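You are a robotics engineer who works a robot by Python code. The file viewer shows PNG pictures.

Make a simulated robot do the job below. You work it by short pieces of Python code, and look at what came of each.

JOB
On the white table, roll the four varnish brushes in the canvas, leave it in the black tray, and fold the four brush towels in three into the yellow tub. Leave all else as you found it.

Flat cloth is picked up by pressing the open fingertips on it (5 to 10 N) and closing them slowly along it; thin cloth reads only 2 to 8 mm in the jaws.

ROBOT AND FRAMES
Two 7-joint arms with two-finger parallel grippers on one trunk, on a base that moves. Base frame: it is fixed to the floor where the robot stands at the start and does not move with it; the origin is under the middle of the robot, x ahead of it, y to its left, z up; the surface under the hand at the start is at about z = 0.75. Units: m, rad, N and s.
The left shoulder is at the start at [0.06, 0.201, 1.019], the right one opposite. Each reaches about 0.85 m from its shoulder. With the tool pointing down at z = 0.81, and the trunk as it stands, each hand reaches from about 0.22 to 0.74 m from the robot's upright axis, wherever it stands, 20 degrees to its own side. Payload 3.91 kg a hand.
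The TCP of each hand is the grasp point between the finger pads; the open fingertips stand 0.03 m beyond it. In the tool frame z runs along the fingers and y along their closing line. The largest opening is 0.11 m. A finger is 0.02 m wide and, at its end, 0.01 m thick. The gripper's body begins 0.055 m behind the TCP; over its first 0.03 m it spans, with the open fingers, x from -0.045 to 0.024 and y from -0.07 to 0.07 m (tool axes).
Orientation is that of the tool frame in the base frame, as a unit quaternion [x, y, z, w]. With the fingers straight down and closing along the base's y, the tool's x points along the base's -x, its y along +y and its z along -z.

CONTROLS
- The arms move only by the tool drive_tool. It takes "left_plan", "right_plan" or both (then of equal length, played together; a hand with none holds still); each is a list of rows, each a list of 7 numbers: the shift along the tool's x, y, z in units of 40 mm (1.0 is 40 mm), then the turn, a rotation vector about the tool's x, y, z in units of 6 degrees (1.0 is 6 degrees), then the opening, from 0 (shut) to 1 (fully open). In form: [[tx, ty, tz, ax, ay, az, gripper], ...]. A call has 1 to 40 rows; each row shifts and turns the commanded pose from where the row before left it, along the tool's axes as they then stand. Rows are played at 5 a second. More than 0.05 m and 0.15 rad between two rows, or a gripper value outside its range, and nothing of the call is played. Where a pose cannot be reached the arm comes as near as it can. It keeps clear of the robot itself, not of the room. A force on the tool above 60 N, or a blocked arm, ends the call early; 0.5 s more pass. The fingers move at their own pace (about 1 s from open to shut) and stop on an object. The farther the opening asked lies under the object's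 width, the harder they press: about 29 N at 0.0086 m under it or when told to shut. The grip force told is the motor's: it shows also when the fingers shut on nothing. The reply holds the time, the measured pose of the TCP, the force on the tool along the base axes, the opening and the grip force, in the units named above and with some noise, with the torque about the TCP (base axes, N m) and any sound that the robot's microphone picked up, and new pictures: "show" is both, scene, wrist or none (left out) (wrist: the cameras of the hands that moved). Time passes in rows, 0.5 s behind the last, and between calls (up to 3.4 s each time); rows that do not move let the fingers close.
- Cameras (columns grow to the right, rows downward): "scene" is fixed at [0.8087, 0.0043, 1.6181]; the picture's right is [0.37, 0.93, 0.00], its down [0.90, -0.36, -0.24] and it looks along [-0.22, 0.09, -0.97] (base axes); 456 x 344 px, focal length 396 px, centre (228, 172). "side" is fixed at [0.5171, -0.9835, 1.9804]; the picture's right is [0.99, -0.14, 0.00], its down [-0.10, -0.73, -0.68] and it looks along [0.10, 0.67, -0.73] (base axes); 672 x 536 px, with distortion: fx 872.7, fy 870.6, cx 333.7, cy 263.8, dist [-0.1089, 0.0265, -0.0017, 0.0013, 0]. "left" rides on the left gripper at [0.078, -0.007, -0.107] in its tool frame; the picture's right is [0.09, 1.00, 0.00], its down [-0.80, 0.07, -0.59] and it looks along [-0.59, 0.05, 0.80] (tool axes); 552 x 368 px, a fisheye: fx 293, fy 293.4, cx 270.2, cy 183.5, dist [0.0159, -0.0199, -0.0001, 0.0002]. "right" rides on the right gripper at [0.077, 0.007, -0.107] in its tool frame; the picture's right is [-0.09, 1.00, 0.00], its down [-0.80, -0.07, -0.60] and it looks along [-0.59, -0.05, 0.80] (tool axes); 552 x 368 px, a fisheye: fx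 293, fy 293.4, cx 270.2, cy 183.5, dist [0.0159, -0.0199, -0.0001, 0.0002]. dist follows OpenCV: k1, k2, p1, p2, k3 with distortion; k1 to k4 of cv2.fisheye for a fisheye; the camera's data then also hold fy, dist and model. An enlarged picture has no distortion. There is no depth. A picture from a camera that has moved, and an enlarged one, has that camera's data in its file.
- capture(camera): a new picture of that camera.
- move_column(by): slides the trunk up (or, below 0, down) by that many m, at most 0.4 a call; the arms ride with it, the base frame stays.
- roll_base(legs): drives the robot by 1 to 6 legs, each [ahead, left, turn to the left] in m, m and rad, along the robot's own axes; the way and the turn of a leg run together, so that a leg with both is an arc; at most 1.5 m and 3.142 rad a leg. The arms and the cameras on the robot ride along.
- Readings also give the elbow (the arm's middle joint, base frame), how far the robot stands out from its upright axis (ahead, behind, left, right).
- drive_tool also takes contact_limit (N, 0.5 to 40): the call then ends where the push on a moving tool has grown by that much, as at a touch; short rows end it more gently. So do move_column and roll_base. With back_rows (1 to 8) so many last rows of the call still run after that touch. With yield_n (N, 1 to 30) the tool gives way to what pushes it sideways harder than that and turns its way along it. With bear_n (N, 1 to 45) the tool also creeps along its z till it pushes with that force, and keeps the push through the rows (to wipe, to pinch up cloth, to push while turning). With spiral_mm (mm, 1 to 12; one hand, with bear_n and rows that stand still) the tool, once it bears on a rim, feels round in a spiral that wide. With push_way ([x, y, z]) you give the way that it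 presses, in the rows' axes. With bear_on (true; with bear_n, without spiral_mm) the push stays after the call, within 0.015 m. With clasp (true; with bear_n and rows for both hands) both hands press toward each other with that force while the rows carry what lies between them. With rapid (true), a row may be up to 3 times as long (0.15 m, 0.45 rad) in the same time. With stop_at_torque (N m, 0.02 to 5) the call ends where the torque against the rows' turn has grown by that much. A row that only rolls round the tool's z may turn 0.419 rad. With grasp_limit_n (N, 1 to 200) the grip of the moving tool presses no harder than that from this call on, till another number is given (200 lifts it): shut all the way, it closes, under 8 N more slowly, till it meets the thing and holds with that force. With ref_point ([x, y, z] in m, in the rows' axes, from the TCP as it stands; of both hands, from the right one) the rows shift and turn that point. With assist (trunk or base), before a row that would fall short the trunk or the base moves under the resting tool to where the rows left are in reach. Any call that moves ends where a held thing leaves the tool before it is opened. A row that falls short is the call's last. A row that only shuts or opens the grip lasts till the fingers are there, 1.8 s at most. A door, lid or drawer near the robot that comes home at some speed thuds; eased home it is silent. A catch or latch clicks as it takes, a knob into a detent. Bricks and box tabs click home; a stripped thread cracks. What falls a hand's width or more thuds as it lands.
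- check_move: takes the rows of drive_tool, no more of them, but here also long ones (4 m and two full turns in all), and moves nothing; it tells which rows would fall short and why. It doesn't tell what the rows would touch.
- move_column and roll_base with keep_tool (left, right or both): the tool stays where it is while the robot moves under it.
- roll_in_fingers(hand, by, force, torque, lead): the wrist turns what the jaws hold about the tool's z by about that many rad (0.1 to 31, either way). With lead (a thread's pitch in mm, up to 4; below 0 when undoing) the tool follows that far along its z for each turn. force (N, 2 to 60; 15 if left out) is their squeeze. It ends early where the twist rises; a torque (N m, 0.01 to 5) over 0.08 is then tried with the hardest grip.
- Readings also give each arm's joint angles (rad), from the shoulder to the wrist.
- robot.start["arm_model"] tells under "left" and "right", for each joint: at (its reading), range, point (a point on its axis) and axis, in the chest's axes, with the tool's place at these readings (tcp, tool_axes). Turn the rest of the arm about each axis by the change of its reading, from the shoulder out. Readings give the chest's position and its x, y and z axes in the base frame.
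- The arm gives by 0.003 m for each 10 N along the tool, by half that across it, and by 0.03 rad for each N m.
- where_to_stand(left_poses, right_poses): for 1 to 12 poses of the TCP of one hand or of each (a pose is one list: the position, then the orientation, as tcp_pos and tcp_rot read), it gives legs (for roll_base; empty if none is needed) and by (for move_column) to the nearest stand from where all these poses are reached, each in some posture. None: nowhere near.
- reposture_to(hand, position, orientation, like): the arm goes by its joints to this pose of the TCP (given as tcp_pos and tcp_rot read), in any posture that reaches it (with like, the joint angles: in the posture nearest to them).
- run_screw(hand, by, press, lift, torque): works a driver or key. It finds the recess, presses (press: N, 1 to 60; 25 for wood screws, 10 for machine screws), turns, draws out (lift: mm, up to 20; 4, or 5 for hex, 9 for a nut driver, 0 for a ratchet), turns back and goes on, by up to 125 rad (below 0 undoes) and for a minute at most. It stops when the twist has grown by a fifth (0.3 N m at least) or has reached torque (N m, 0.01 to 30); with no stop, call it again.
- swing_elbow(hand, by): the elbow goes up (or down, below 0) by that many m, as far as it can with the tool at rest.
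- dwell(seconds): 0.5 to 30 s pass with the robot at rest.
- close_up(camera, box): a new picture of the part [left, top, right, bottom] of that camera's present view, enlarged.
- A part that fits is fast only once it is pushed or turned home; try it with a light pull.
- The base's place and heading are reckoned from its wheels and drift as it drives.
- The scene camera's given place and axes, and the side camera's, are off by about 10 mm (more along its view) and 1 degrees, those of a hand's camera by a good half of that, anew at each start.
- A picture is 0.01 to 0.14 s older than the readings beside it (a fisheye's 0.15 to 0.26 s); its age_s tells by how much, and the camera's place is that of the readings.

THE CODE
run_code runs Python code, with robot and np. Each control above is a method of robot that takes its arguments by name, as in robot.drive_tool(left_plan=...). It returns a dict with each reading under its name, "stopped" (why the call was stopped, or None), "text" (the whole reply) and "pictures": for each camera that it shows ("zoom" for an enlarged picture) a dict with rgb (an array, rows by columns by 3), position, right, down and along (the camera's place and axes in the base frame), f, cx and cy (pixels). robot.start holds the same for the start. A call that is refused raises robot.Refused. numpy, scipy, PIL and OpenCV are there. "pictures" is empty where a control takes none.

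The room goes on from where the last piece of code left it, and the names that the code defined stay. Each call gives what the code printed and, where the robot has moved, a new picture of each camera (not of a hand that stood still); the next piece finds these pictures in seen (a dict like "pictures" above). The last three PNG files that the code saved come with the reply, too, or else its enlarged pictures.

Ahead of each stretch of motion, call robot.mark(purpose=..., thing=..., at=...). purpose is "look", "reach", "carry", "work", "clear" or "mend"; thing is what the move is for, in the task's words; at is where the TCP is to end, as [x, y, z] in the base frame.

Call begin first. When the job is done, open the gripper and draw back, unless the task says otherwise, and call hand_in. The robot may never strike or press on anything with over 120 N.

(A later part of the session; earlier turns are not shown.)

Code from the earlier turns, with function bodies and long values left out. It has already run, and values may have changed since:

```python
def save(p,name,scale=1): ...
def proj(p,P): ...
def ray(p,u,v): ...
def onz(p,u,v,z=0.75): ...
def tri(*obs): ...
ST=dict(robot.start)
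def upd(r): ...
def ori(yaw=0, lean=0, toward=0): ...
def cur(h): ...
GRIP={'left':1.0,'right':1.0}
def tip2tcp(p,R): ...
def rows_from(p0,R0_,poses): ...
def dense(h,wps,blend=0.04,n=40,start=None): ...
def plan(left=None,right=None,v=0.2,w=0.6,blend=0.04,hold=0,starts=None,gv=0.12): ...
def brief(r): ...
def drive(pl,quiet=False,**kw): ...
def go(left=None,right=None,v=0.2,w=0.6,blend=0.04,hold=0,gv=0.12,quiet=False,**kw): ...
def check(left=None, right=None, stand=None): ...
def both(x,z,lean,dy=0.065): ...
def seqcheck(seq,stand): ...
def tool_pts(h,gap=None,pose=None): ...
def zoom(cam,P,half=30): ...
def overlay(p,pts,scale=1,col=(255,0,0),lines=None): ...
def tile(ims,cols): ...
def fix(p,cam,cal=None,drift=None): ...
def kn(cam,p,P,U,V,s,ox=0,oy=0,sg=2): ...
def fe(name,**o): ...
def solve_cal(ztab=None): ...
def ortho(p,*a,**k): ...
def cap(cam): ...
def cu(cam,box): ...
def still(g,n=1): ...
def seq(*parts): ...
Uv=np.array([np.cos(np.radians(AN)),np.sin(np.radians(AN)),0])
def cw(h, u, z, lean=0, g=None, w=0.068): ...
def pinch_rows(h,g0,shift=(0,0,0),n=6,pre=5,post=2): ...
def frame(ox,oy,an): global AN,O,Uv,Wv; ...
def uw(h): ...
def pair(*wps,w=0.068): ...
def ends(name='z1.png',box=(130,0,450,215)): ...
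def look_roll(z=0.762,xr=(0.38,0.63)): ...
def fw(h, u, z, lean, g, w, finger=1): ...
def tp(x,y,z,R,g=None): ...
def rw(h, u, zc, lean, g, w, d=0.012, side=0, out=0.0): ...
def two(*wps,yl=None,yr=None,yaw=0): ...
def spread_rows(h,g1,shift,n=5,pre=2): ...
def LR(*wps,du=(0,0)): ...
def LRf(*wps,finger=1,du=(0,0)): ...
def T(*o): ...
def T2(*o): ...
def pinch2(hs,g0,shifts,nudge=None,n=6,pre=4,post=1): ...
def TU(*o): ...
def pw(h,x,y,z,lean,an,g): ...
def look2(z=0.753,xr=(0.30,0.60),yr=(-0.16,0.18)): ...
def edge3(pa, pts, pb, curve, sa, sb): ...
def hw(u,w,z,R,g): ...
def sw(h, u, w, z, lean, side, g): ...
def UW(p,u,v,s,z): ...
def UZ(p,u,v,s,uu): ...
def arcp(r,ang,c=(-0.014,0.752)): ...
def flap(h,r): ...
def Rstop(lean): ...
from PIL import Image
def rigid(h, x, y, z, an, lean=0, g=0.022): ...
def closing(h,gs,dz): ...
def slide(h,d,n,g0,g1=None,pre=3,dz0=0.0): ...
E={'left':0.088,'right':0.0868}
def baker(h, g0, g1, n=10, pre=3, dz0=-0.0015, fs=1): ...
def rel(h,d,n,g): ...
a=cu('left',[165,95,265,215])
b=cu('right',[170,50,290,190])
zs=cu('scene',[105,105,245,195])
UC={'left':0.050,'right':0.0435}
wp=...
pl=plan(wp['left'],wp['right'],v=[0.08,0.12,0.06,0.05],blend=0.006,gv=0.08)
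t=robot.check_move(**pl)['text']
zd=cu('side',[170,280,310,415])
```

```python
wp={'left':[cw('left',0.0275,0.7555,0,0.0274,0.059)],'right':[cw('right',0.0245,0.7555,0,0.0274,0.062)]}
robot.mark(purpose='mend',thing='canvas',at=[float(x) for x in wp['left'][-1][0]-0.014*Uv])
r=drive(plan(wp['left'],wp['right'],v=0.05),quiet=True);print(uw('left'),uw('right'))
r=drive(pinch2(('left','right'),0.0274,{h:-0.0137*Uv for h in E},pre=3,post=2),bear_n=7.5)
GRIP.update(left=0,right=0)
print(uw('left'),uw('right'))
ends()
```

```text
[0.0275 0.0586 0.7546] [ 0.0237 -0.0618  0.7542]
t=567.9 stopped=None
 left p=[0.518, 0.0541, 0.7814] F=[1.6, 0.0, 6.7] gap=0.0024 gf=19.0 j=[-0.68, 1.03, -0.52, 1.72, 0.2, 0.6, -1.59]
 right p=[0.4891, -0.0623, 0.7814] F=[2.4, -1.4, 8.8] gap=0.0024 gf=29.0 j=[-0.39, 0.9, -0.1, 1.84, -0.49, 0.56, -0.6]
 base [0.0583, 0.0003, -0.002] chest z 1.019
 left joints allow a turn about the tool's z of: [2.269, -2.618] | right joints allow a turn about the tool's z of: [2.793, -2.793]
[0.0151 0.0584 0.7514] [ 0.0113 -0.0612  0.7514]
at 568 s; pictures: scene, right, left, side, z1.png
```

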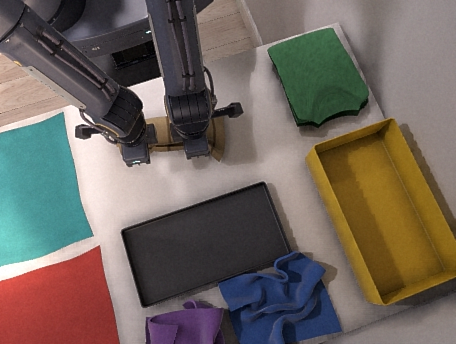

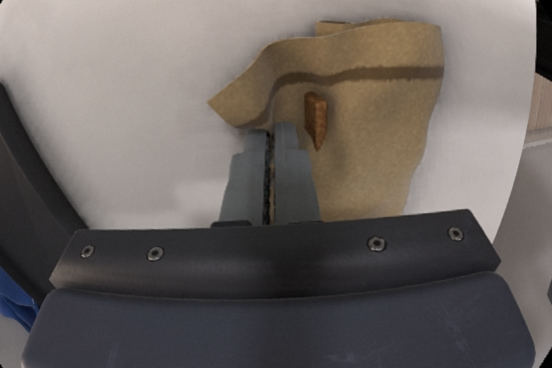

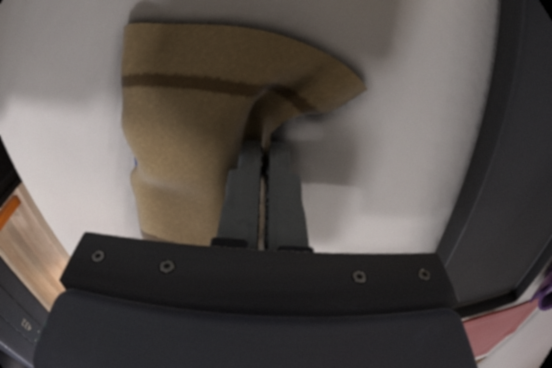

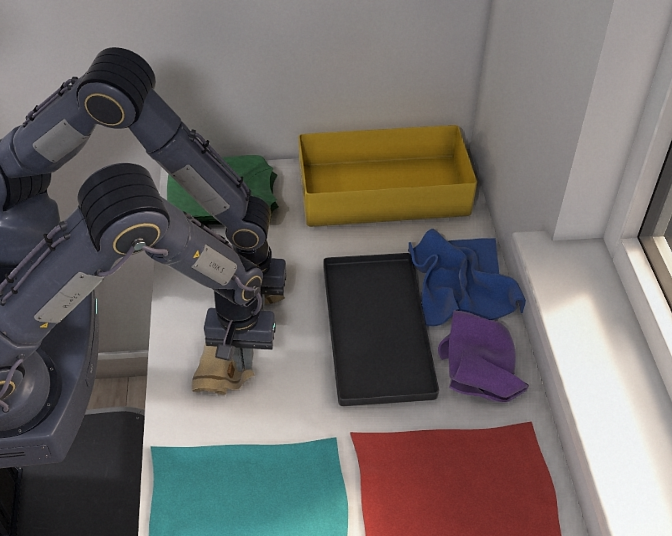

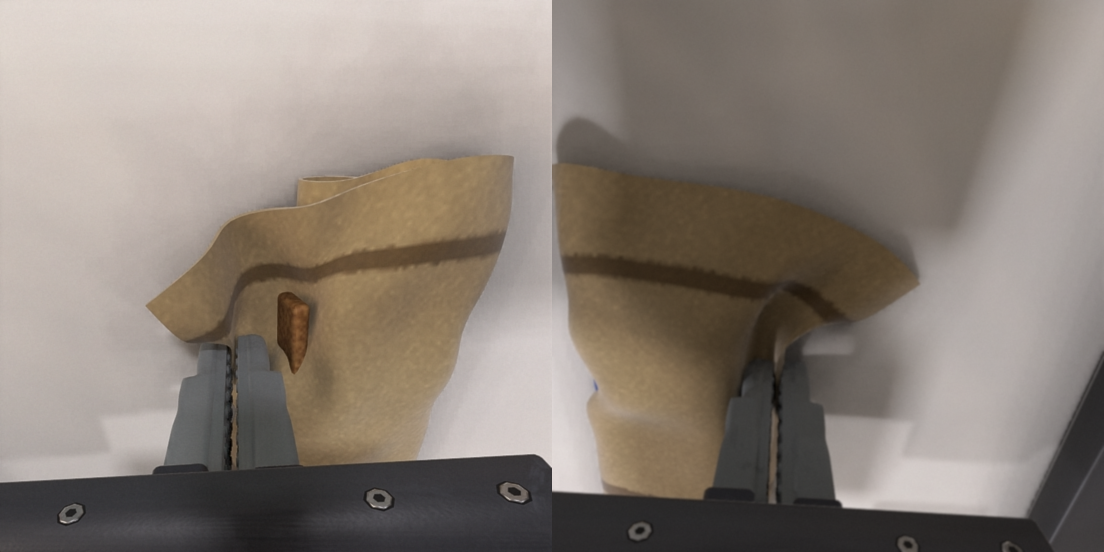

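```python
L=[pw('left',0.522,0.054,0.772,0,-11,0.0),pw('left',0.570,0.058,0.774,0,-2,0.0)]
Rr=[pw('right',0.494,-0.063,0.772,0,-11,0.0),pw('right',0.567,-0.064,0.774,0,-2,0.0)]
pl=plan(L,Rr,v=[0.06,0.07],blend=0.008)
t=robot.check_move(**pl)['text'];assert 'every row' in t.lower(),t
robot.mark(purpose='mend',thing='canvas',at=[float(x) for x in L[-1][0]])
r=drive(pl)
zd=cu('side',[190,280,330,415]);save(zd,'b.png',1.6);look2(0.76,(0.40,0.66),(-0.18,0.18))
```

```text
t=570.0 stopped=None
 left p=[0.5694, 0.0585, 0.8006] F=[0.1, -0.1, -0.2] gap=0.0024 gf=19.0 j=[-0.65, 1.07, -0.56, 1.52, 0.22, 0.76, -1.46]
 right p=[0.5666, -0.0643, 0.8003] F=[-0.1, 0.1, -0.2] gap=0.0024 gf=28.6 j=[-0.27, 0.97, 0.0, 1.54, -0.48, 0.81, -0.89]
 base [0.0583, 0.0003, -0.002] chest z 1.019
 left joints allow a turn about the tool's z of: [2.269, -2.618] | right joints allow a turn about the tool's z of: [2.618, -2.443]
at 570 s; pictures: scene, right, left, side, b.png, o1.png, z1.png
```

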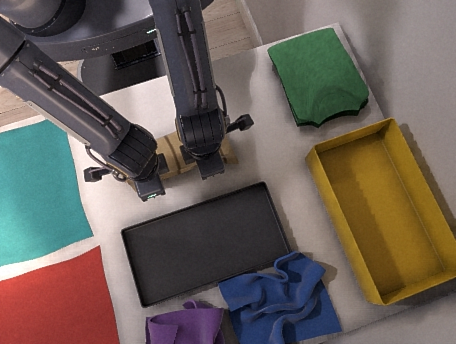

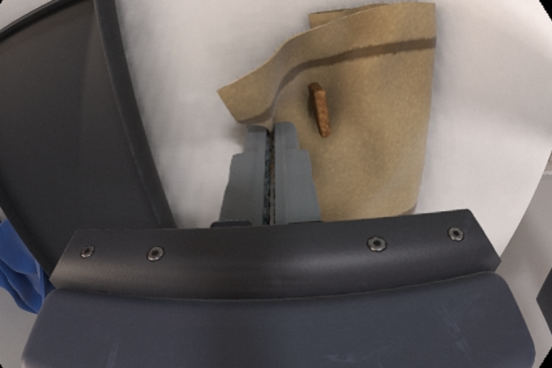

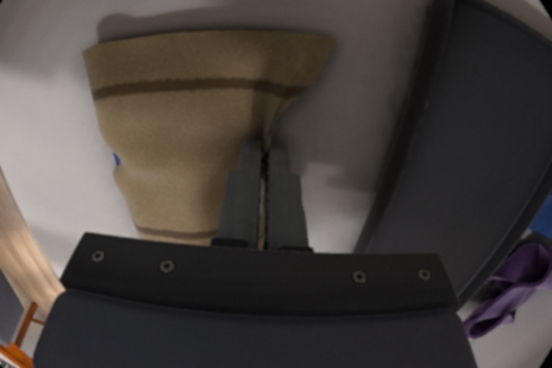

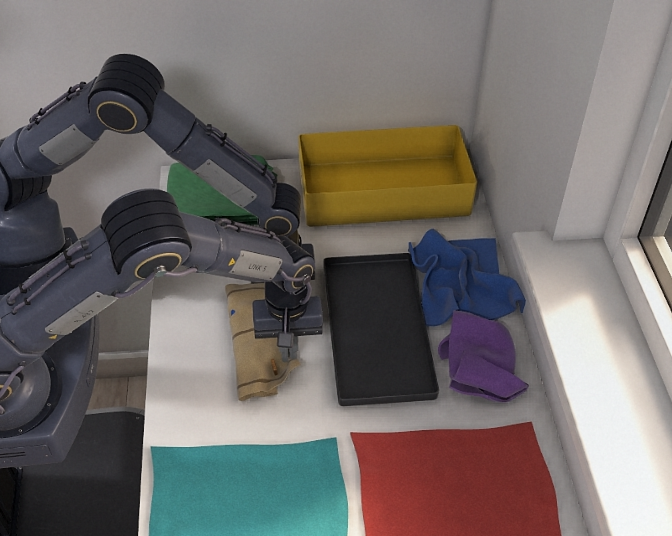

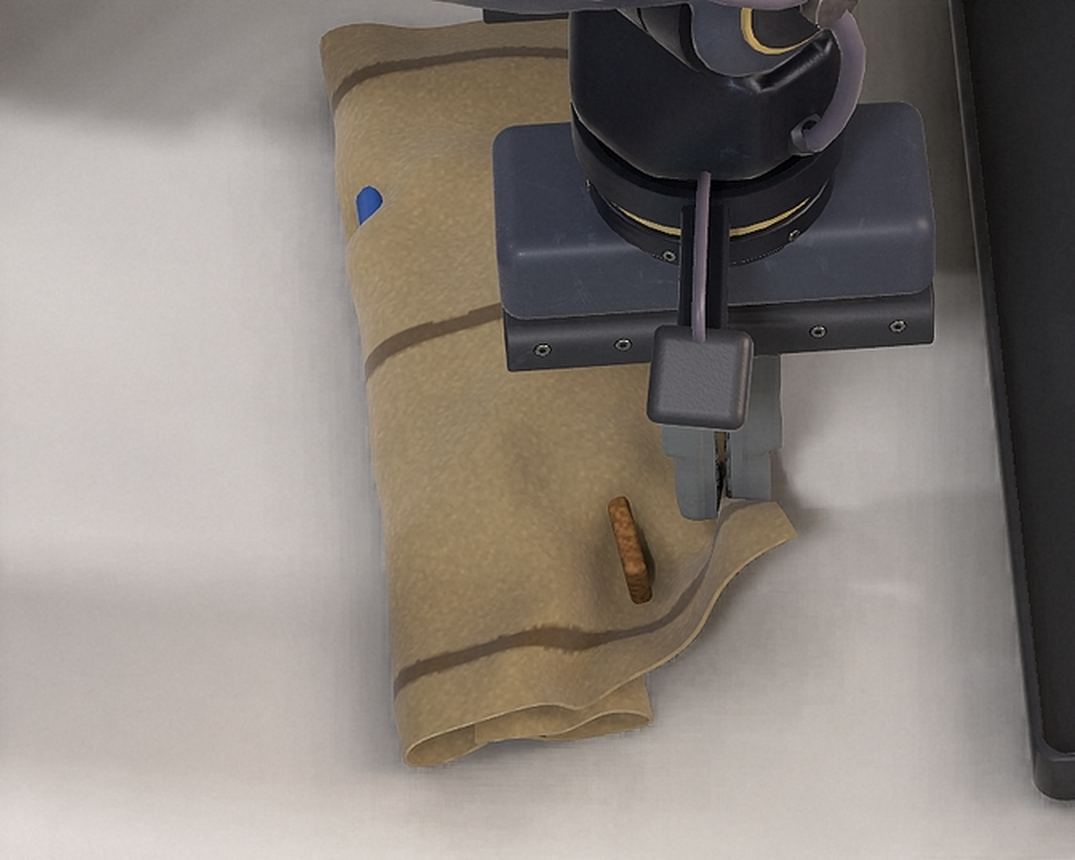

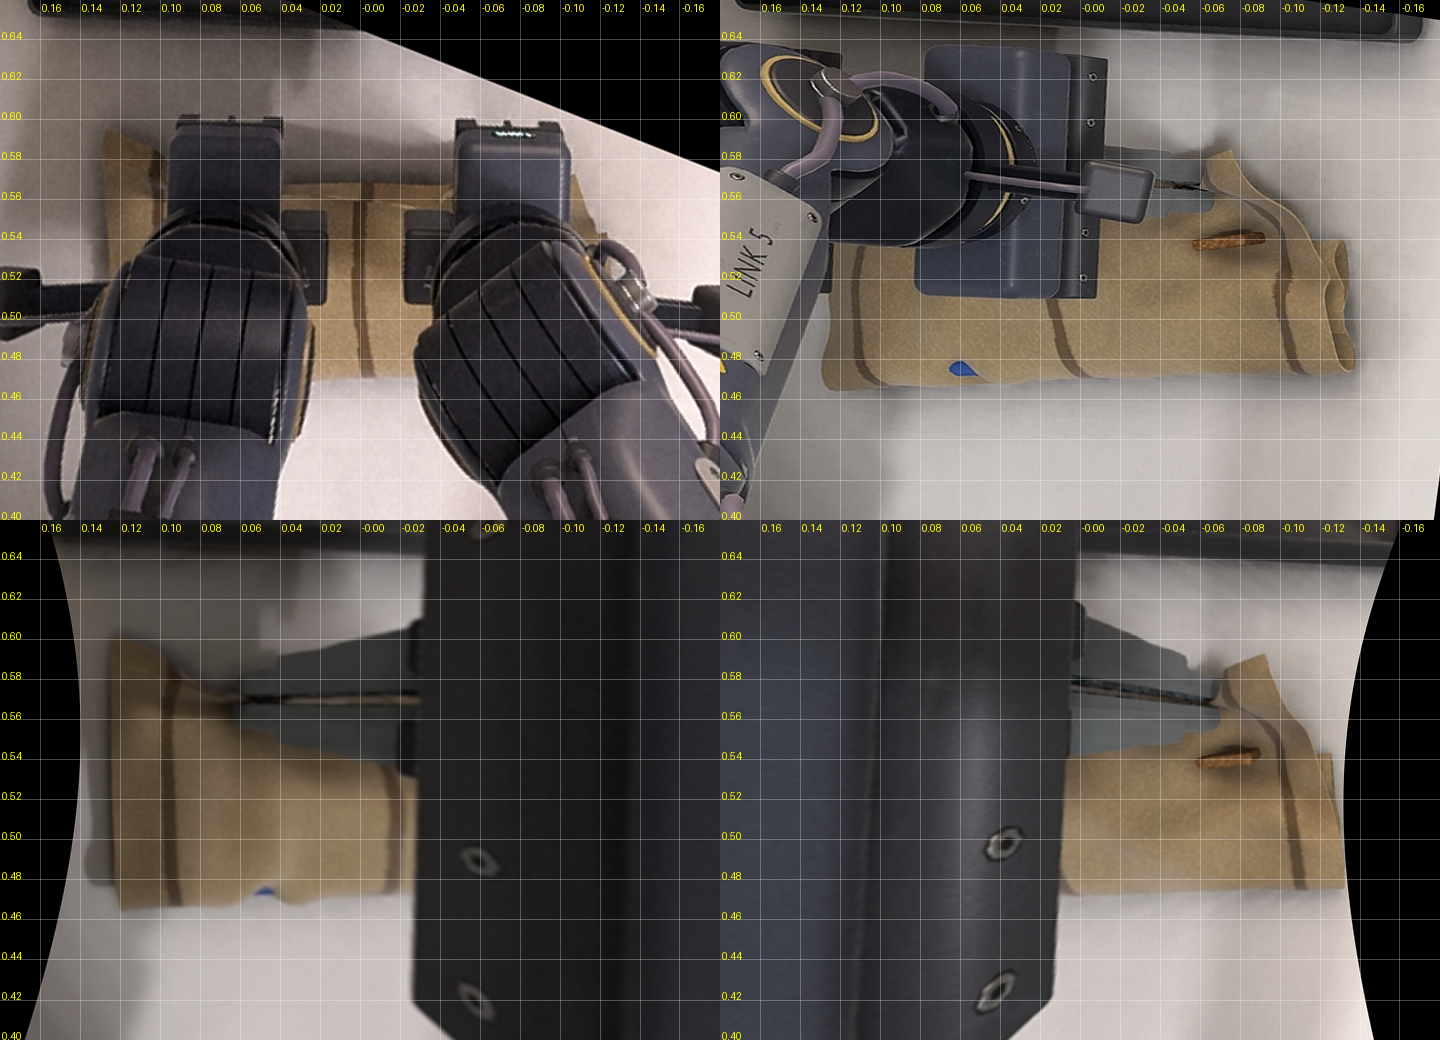

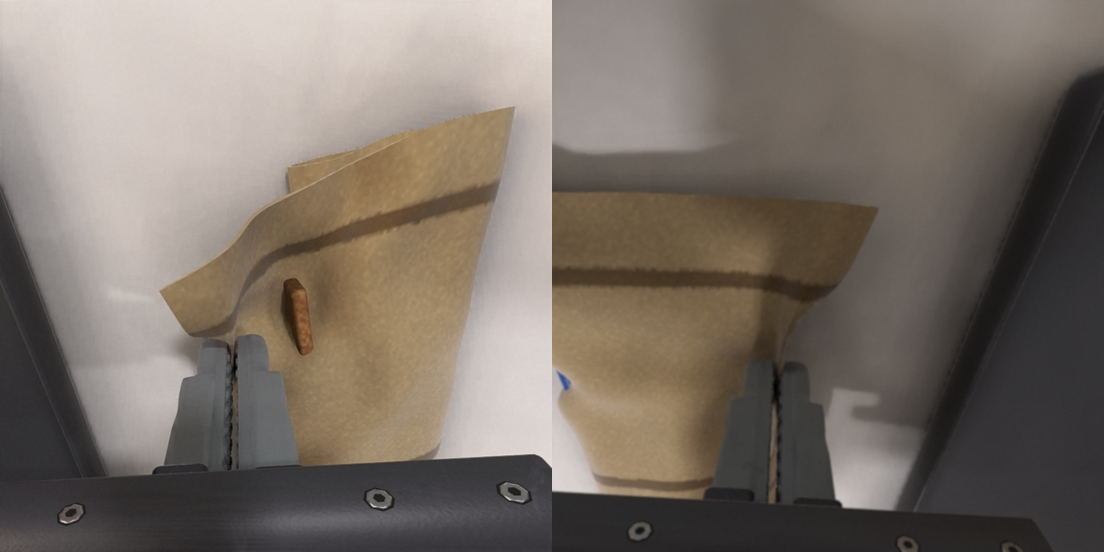

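```python
frame(0.470,-0.003,0)
print(uw('left'),uw('right'))
path=[(0.085,0.790),(0.068,0.812)]
wp={h:[cw(h,u,z,0,0.0,0.061) for u,z in path] for h in E}
pl=plan(wp['left'],wp['right'],v=0.05,blend=0.01)
t=robot.check_move(**pl)['text'];assert 'every row' in t.lower(),t
robot.mark(purpose='mend',thing='canvas',at=[float(x) for x in wp['left'][-1][0]])
r=drive(pl)
zd=cu('side',[190,280,330,415]);save(zd,'b.png',1.6);zs=cu('scene',[105,95,255,215]);save(zs,'a.png',1.8);ends()
```

```text
[0.0992 0.0615 0.7706] [ 0.0963 -0.0615  0.7703]
t=571.6 stopped=None
 left p=[0.5375, 0.0578, 0.8419] F=[0.4, 0.2, 0.0] gap=0.0024 gf=18.8 j=[-0.76, 0.94, -0.62, 1.66, 0.22, 0.78, -1.41]
 right p=[0.5373, -0.0645, 0.842] F=[0.1, -0.1, -0.4] gap=0.0024 gf=29.4 j=[-0.3, 0.83, 0.02, 1.66, -0.49, 0.82, -0.88]
 base [0.0583, 0.0003, -0.002] chest z 1.019
 left joints allow a turn about the tool's z of: [2.443, -2.618] | right joints allow a turn about the tool's z of: [2.618, -2.443]
at 572 s; pictures: scene, right, left, side, b.png, a.png, z1.png
```

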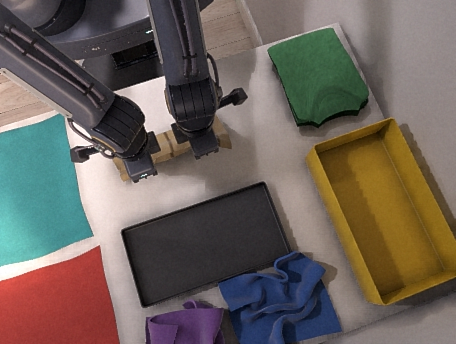

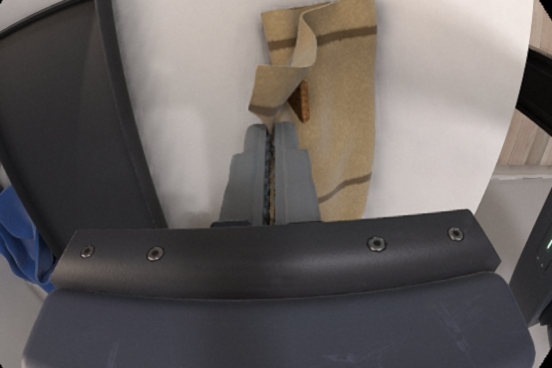

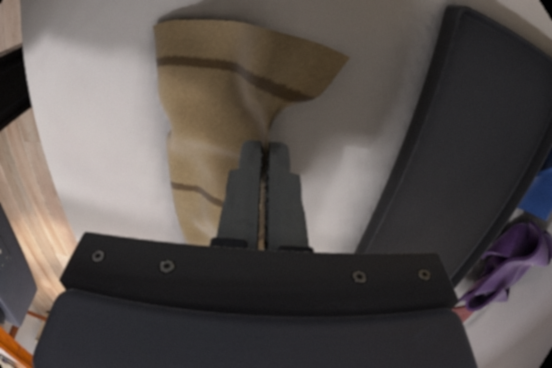

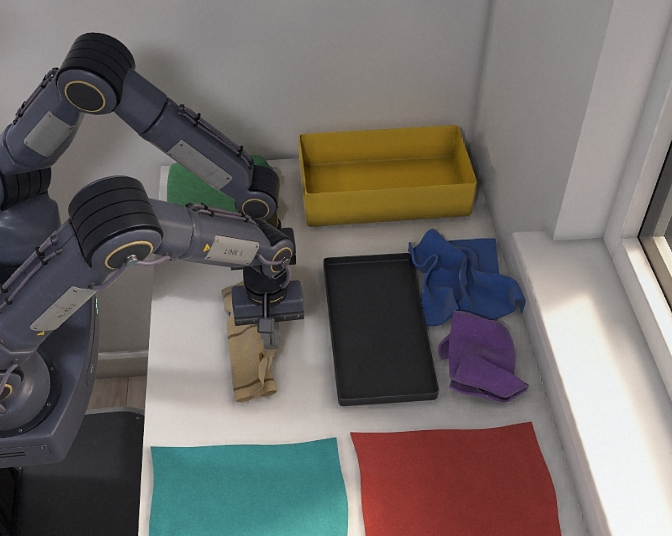

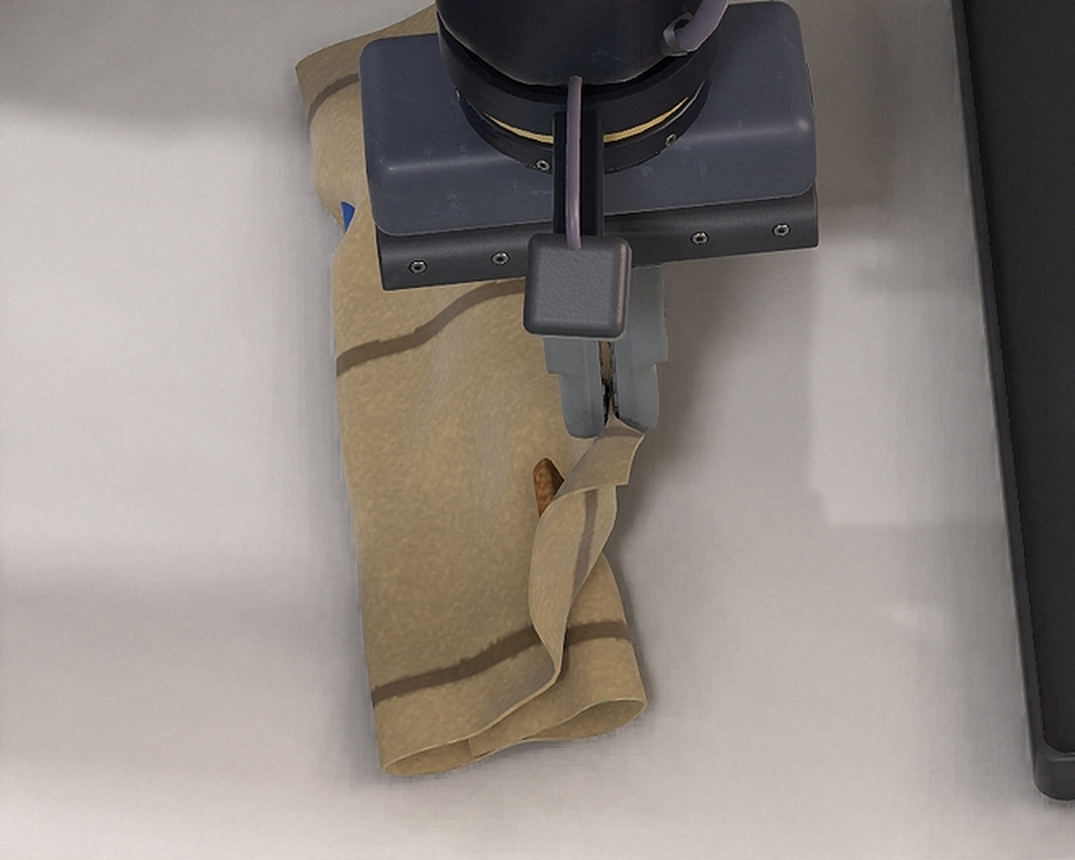

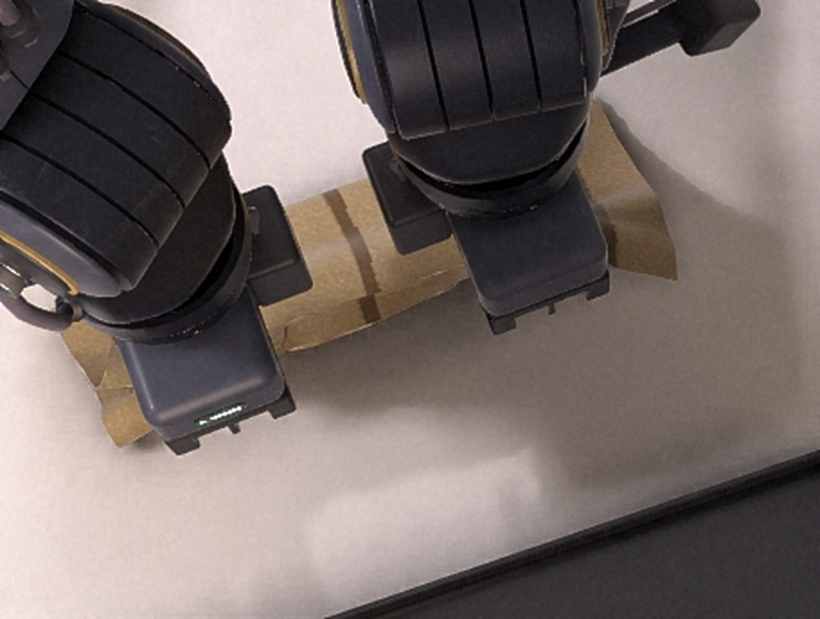

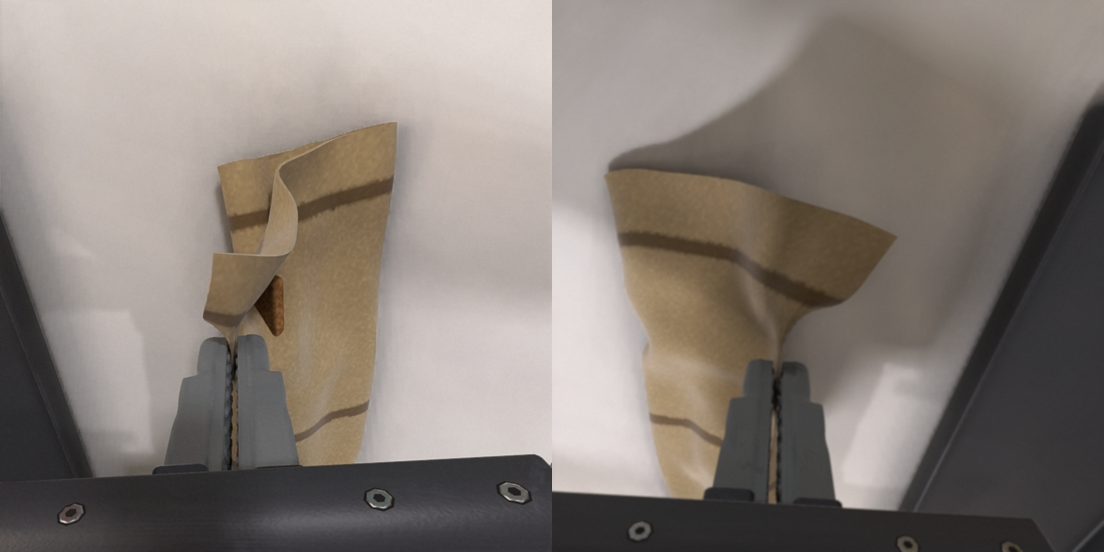

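```python
path=[(0.048,0.830),(0.025,0.842)]
wp={h:[cw(h,u,z,0,0.0,0.061) for u,z in path] for h in E}
pl=plan(wp['left'],wp['right'],v=0.05,blend=0.01)
t=robot.check_move(**pl)['text'];assert 'every row' in t.lower(),t
robot.mark(purpose='mend',thing='canvas',at=[float(x) for x in wp['left'][-1][0]])
r=drive(pl)
zd=cu('side',[180,275,320,410]);save(zd,'b.png',1.6);zs=cu('scene',[105,95,255,215]);save(zs,'a.png',1.8);ends(box=(110,20,430,250))
```

```text
t=573.5 stopped=None
 left p=[0.4954, 0.0585, 0.8721] F=[0.3, 0.1, -0.1] gap=0.0024 gf=19.2 j=[-0.86, 0.82, -0.65, 1.8, 0.19, 0.77, -1.36]
 right p=[0.4949, -0.0639, 0.872] F=[0.2, 0.2, -0.4] gap=0.0024 gf=29.0 j=[-0.35, 0.7, 0.04, 1.81, -0.48, 0.83, -0.83]
 base [0.0583, 0.0003, -0.002] chest z 1.019
 left joints allow a turn about the tool's z of: [2.618, -2.618] | right joints allow a turn about the tool's z of: [2.618, -2.618]
at 574 s; pictures: scene, right, left, side, b.png, a.png, z1.png
```

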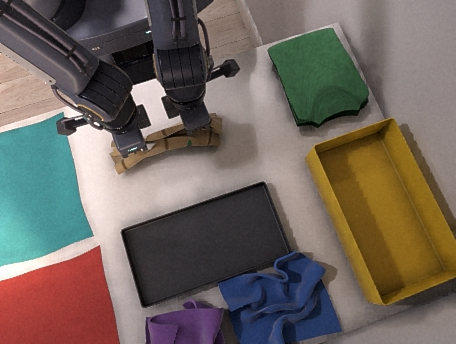

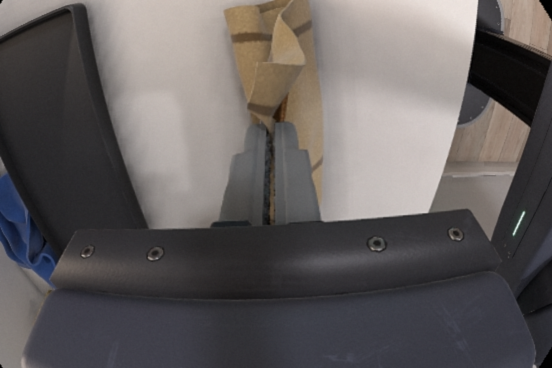

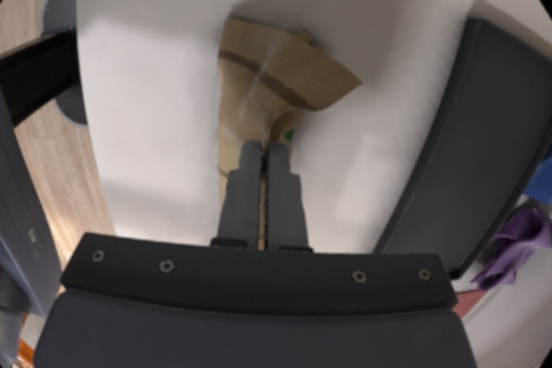

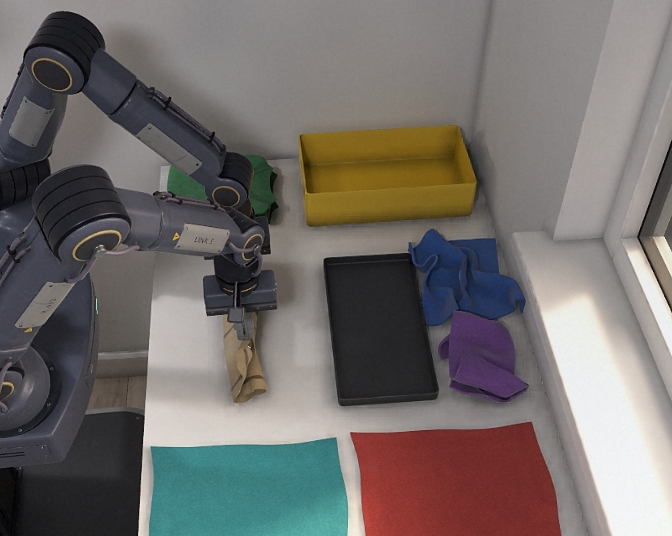

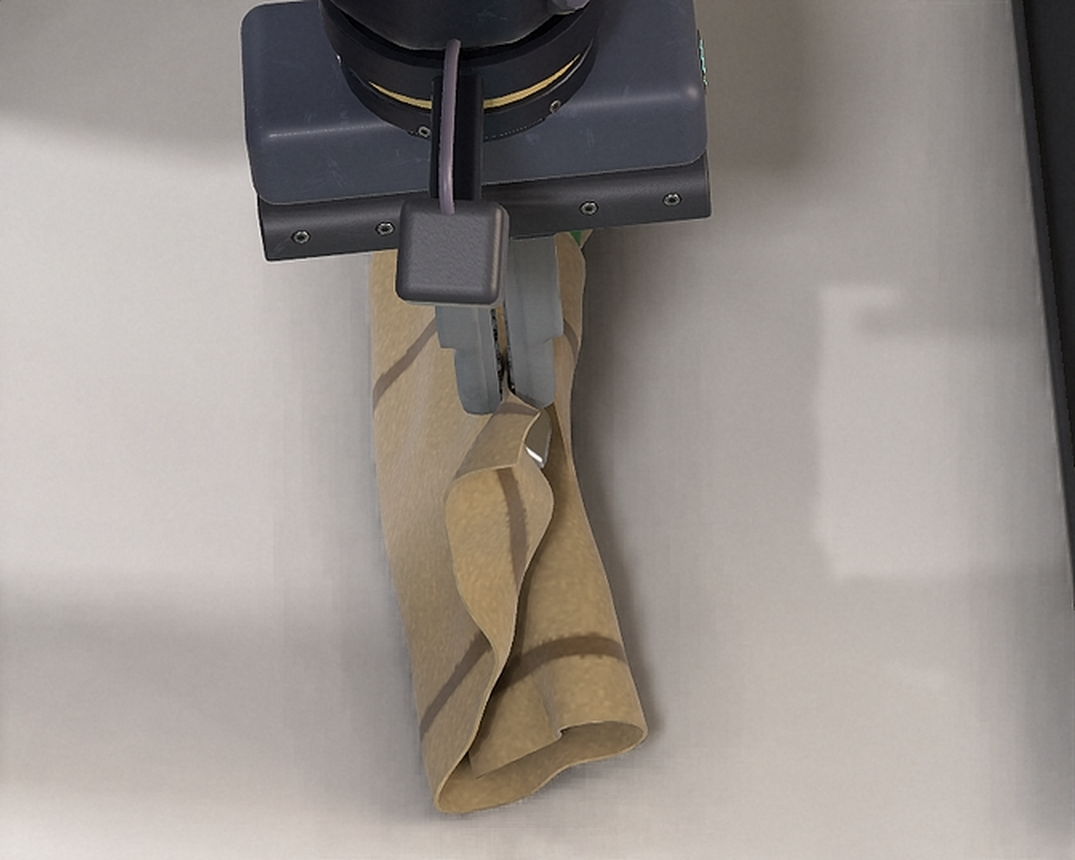

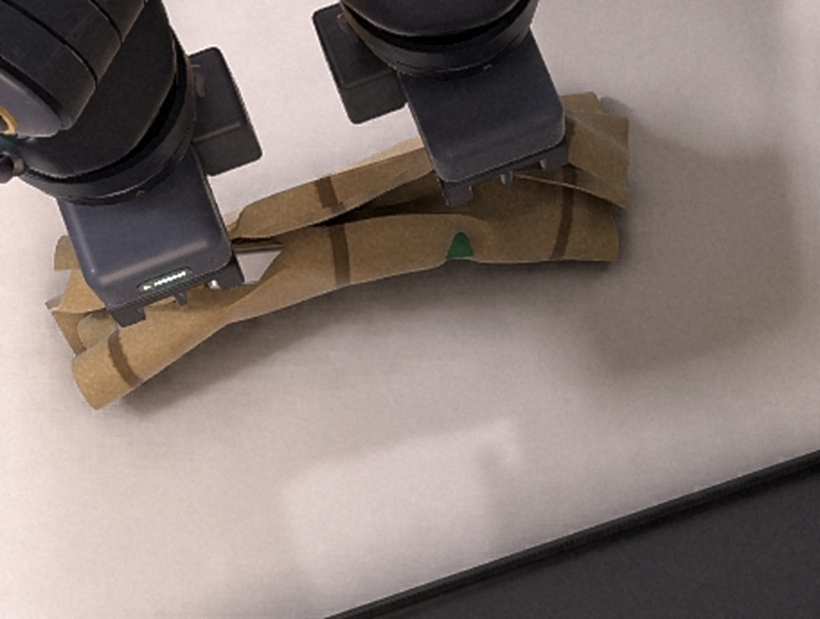

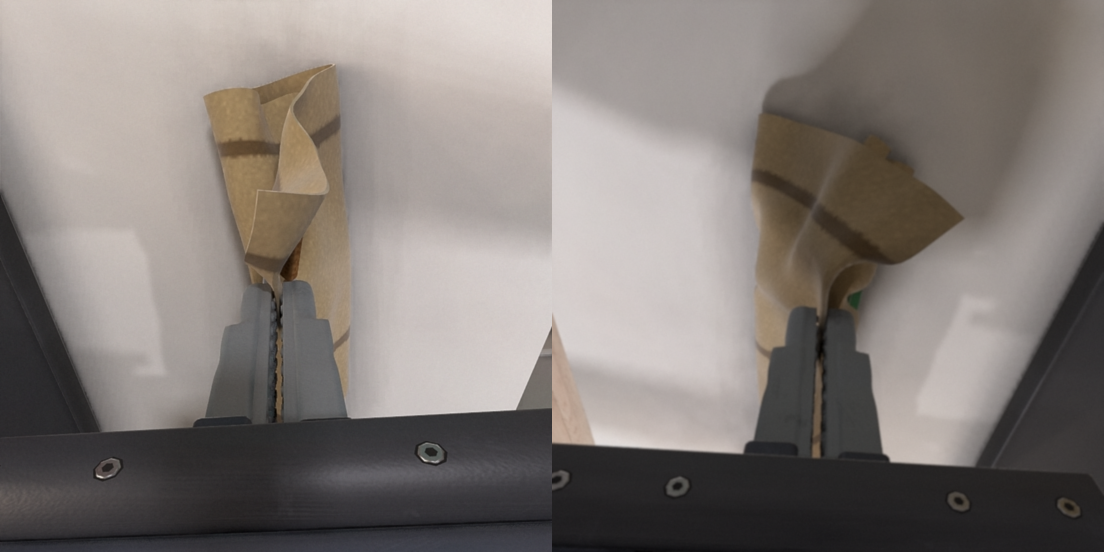

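```python
L=[cw('left',0.022,0.850,0,0.0,0.052)];Rr=[cw('right',0.020,0.878,0,0.0,0.066)]
pl=plan(L,Rr,v=0.04,hold=3)
t=robot.check_move(**pl)['text'];assert 'every row' in t.lower(),t
robot.mark(purpose='mend',thing='canvas',at=[float(x) for x in Rr[-1][0]])
r=drive(pl)
zd=cu('side',[180,275,320,410]);save(zd,'b.png',1.6);zs=cu('scene',[95,85,245,205]);save(zs,'a.png',1.8);ends(box=(110,20,430,250))
```

```text
t=575.8 stopped=None
 left p=[0.4913, 0.0493, 0.8798] F=[0.2, 0.2, -0.2] gap=0.0024 gf=19.7 j=[-0.89, 0.81, -0.65, 1.8, 0.18, 0.79, -1.34]
 right p=[0.4897, -0.0691, 0.908] F=[0.1, -0.2, -0.7] gap=0.0024 gf=28.7 j=[-0.36, 0.61, 0.06, 1.81, -0.45, 0.92, -0.85]
 base [0.0583, 0.0003, -0.002] chest z 1.019
 left joints allow a turn about the tool's z of: [2.618, -5.061] | right joints allow a turn about the tool's z of: [2.443, -2.618]
at 577 s; pictures: scene, right, left, side, b.png, a.png, z1.png
```

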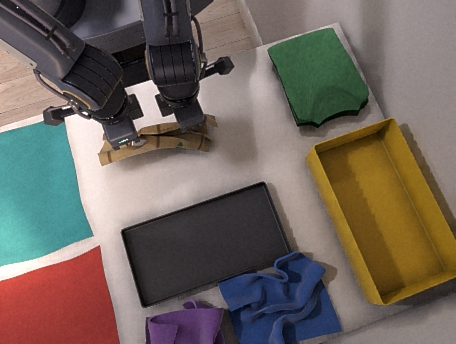

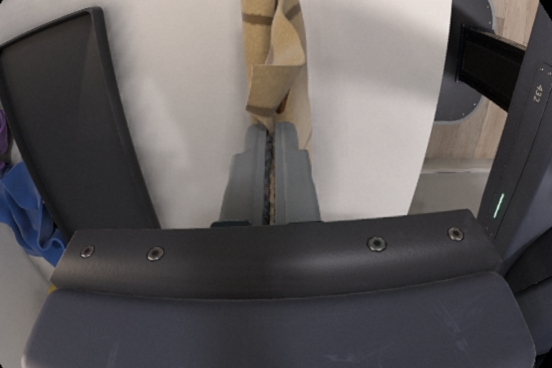

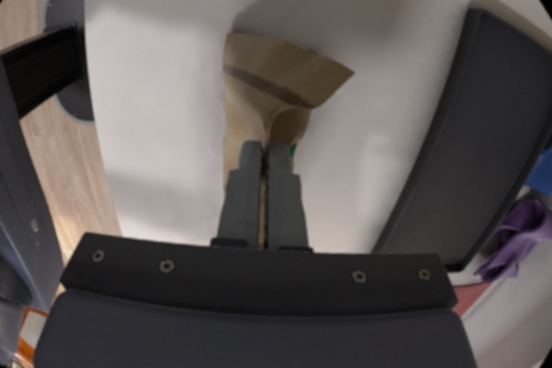

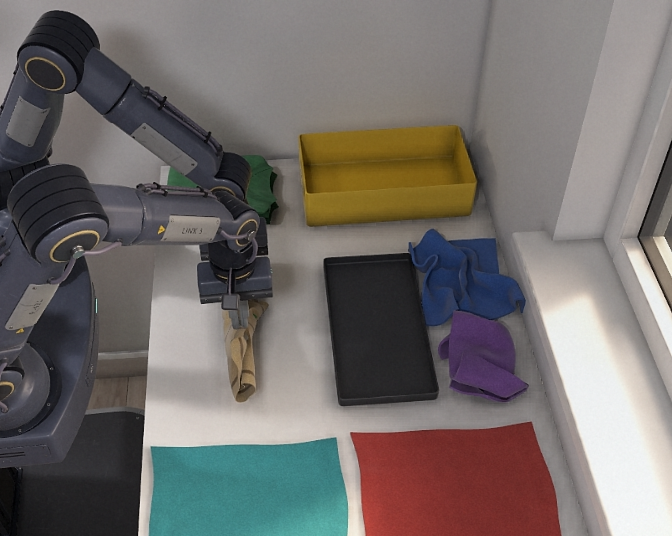

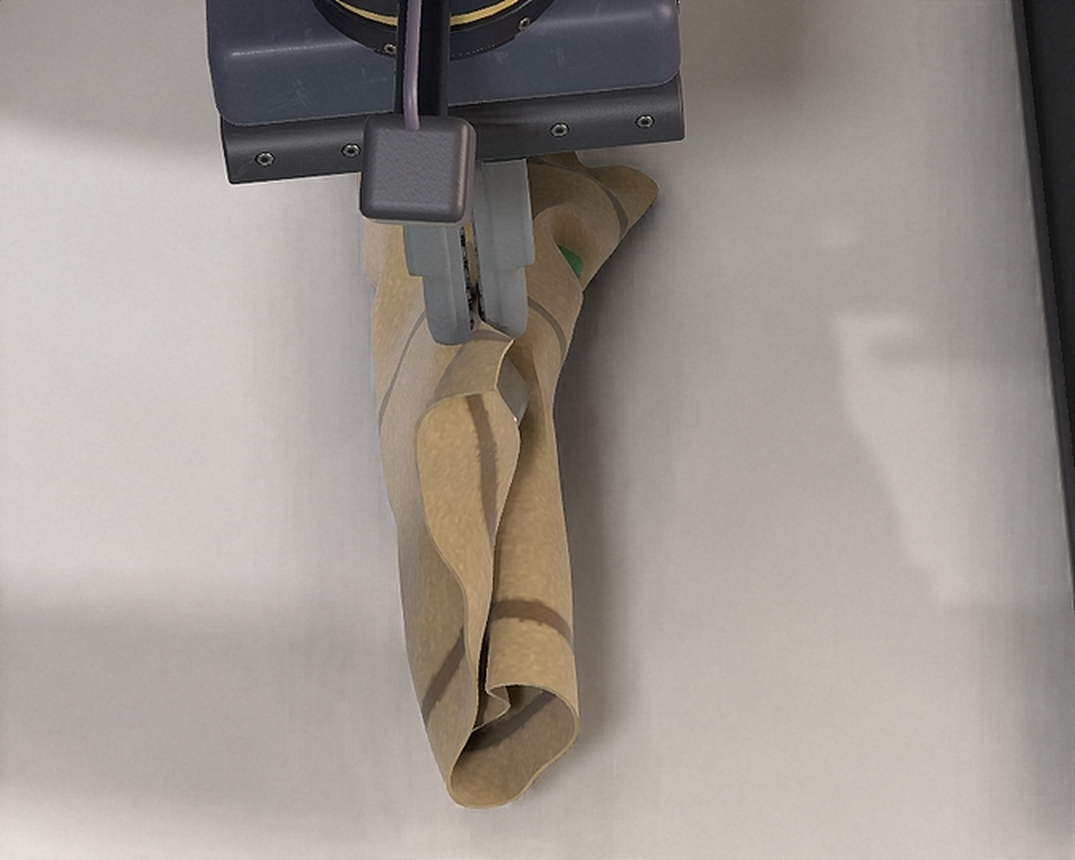

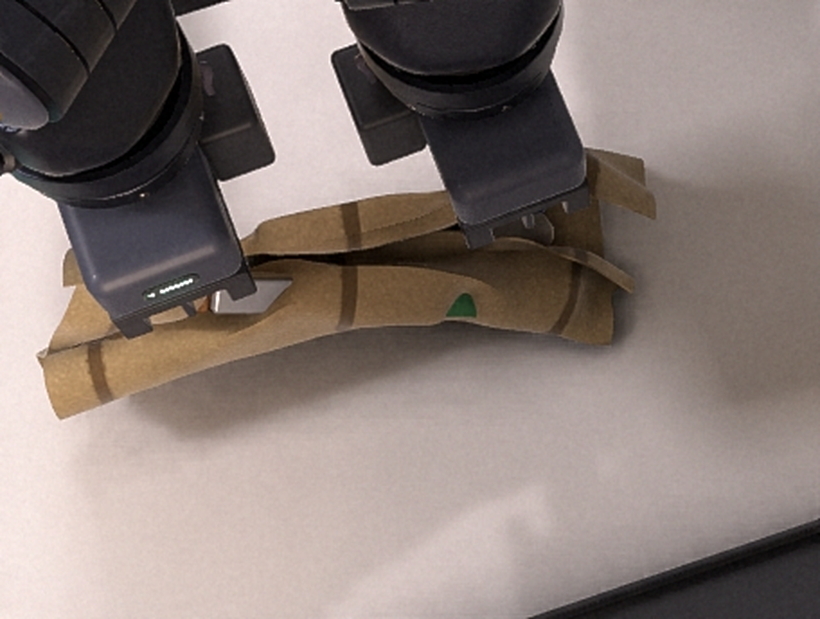

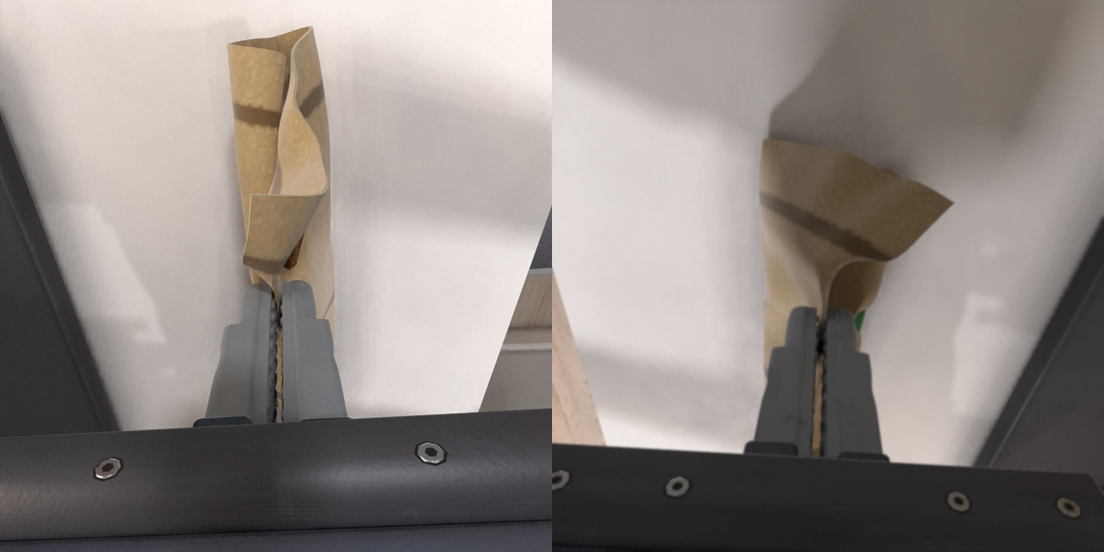

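```python
a=cu('right',[235,70,315,140]);z0=cu('scene',[95,120,175,175])
upd(robot.dwell(seconds=3))
b=cu('right',[235,70,315,140]);z1=cu('scene',[95,120,175,175])
tile([Image.fromarray(x['rgb']) for x in(a,b,z0,z1)],2).save('c.png');print(ST['right_contact_force'],ST['left_contact_force'])
```

```text
[0.2, -0.2, -0.6] [0.3, 0.5, -0.2]
at 582 s; pictures: scene, side, c.png
```

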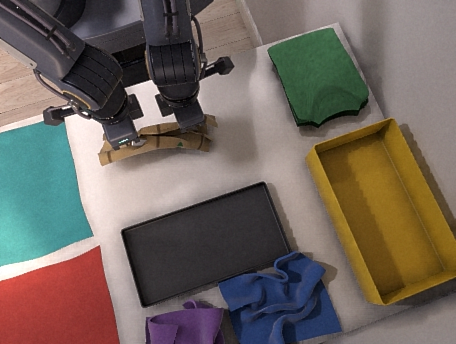

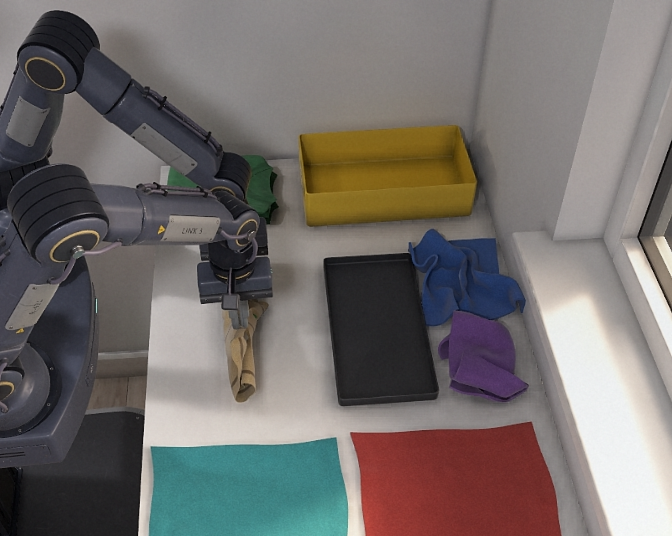

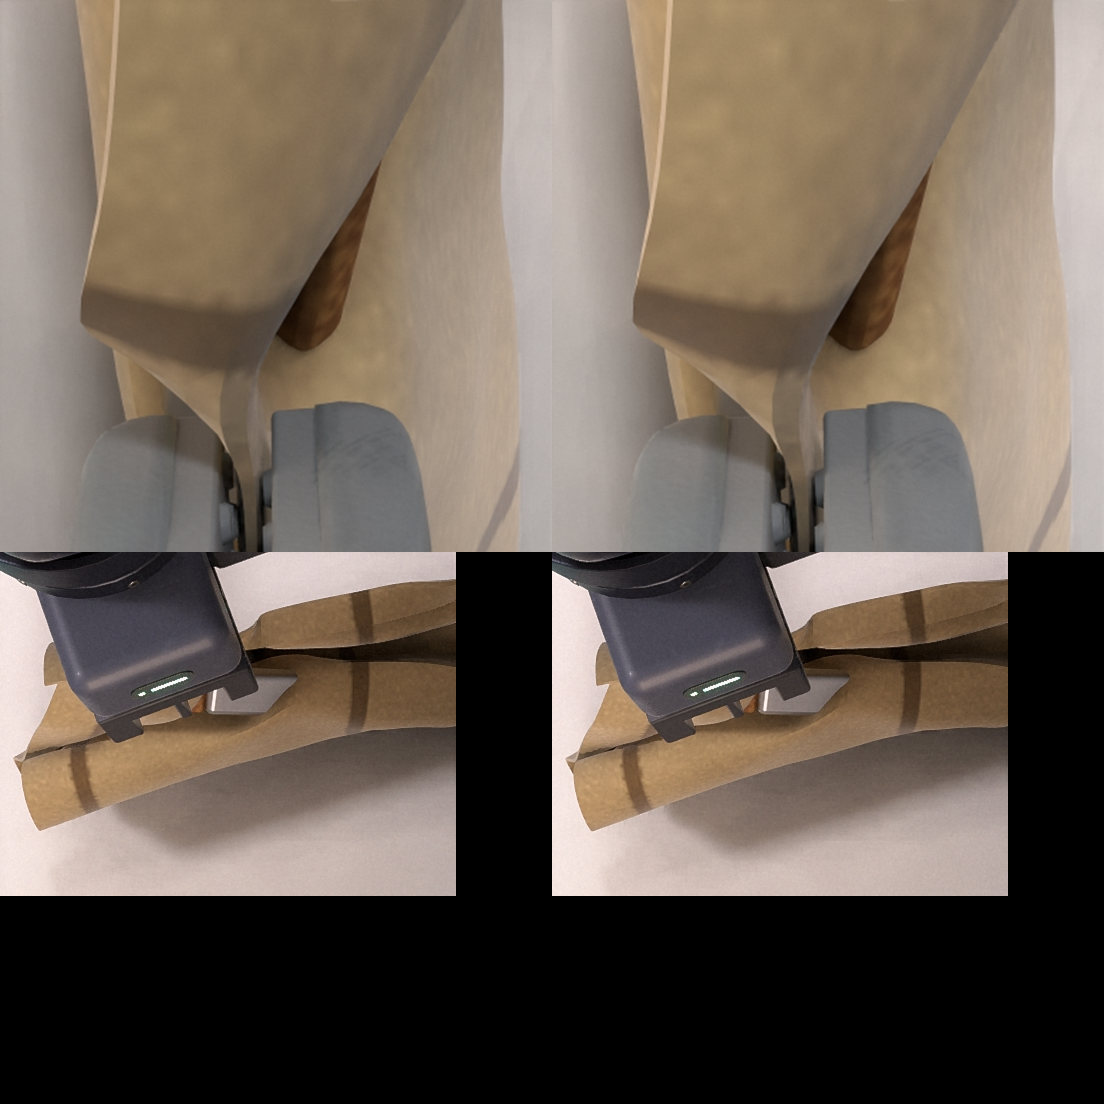

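```python
zd=cu('side',[200,280,300,410]);save(zd,'b.png',1.8);zs=cu('scene',[95,100,225,180]);save(zs,'a.png',2.2);zl=cu('left',[200,40,360,220]);save(zl,'c.png',1.5)
print(uw('left'),uw('right'))
```

```text
[0.0214 0.0522 0.8498] [ 0.0197 -0.0661  0.8779]
at 586 s; pictures: b.png, a.png, c.png
```

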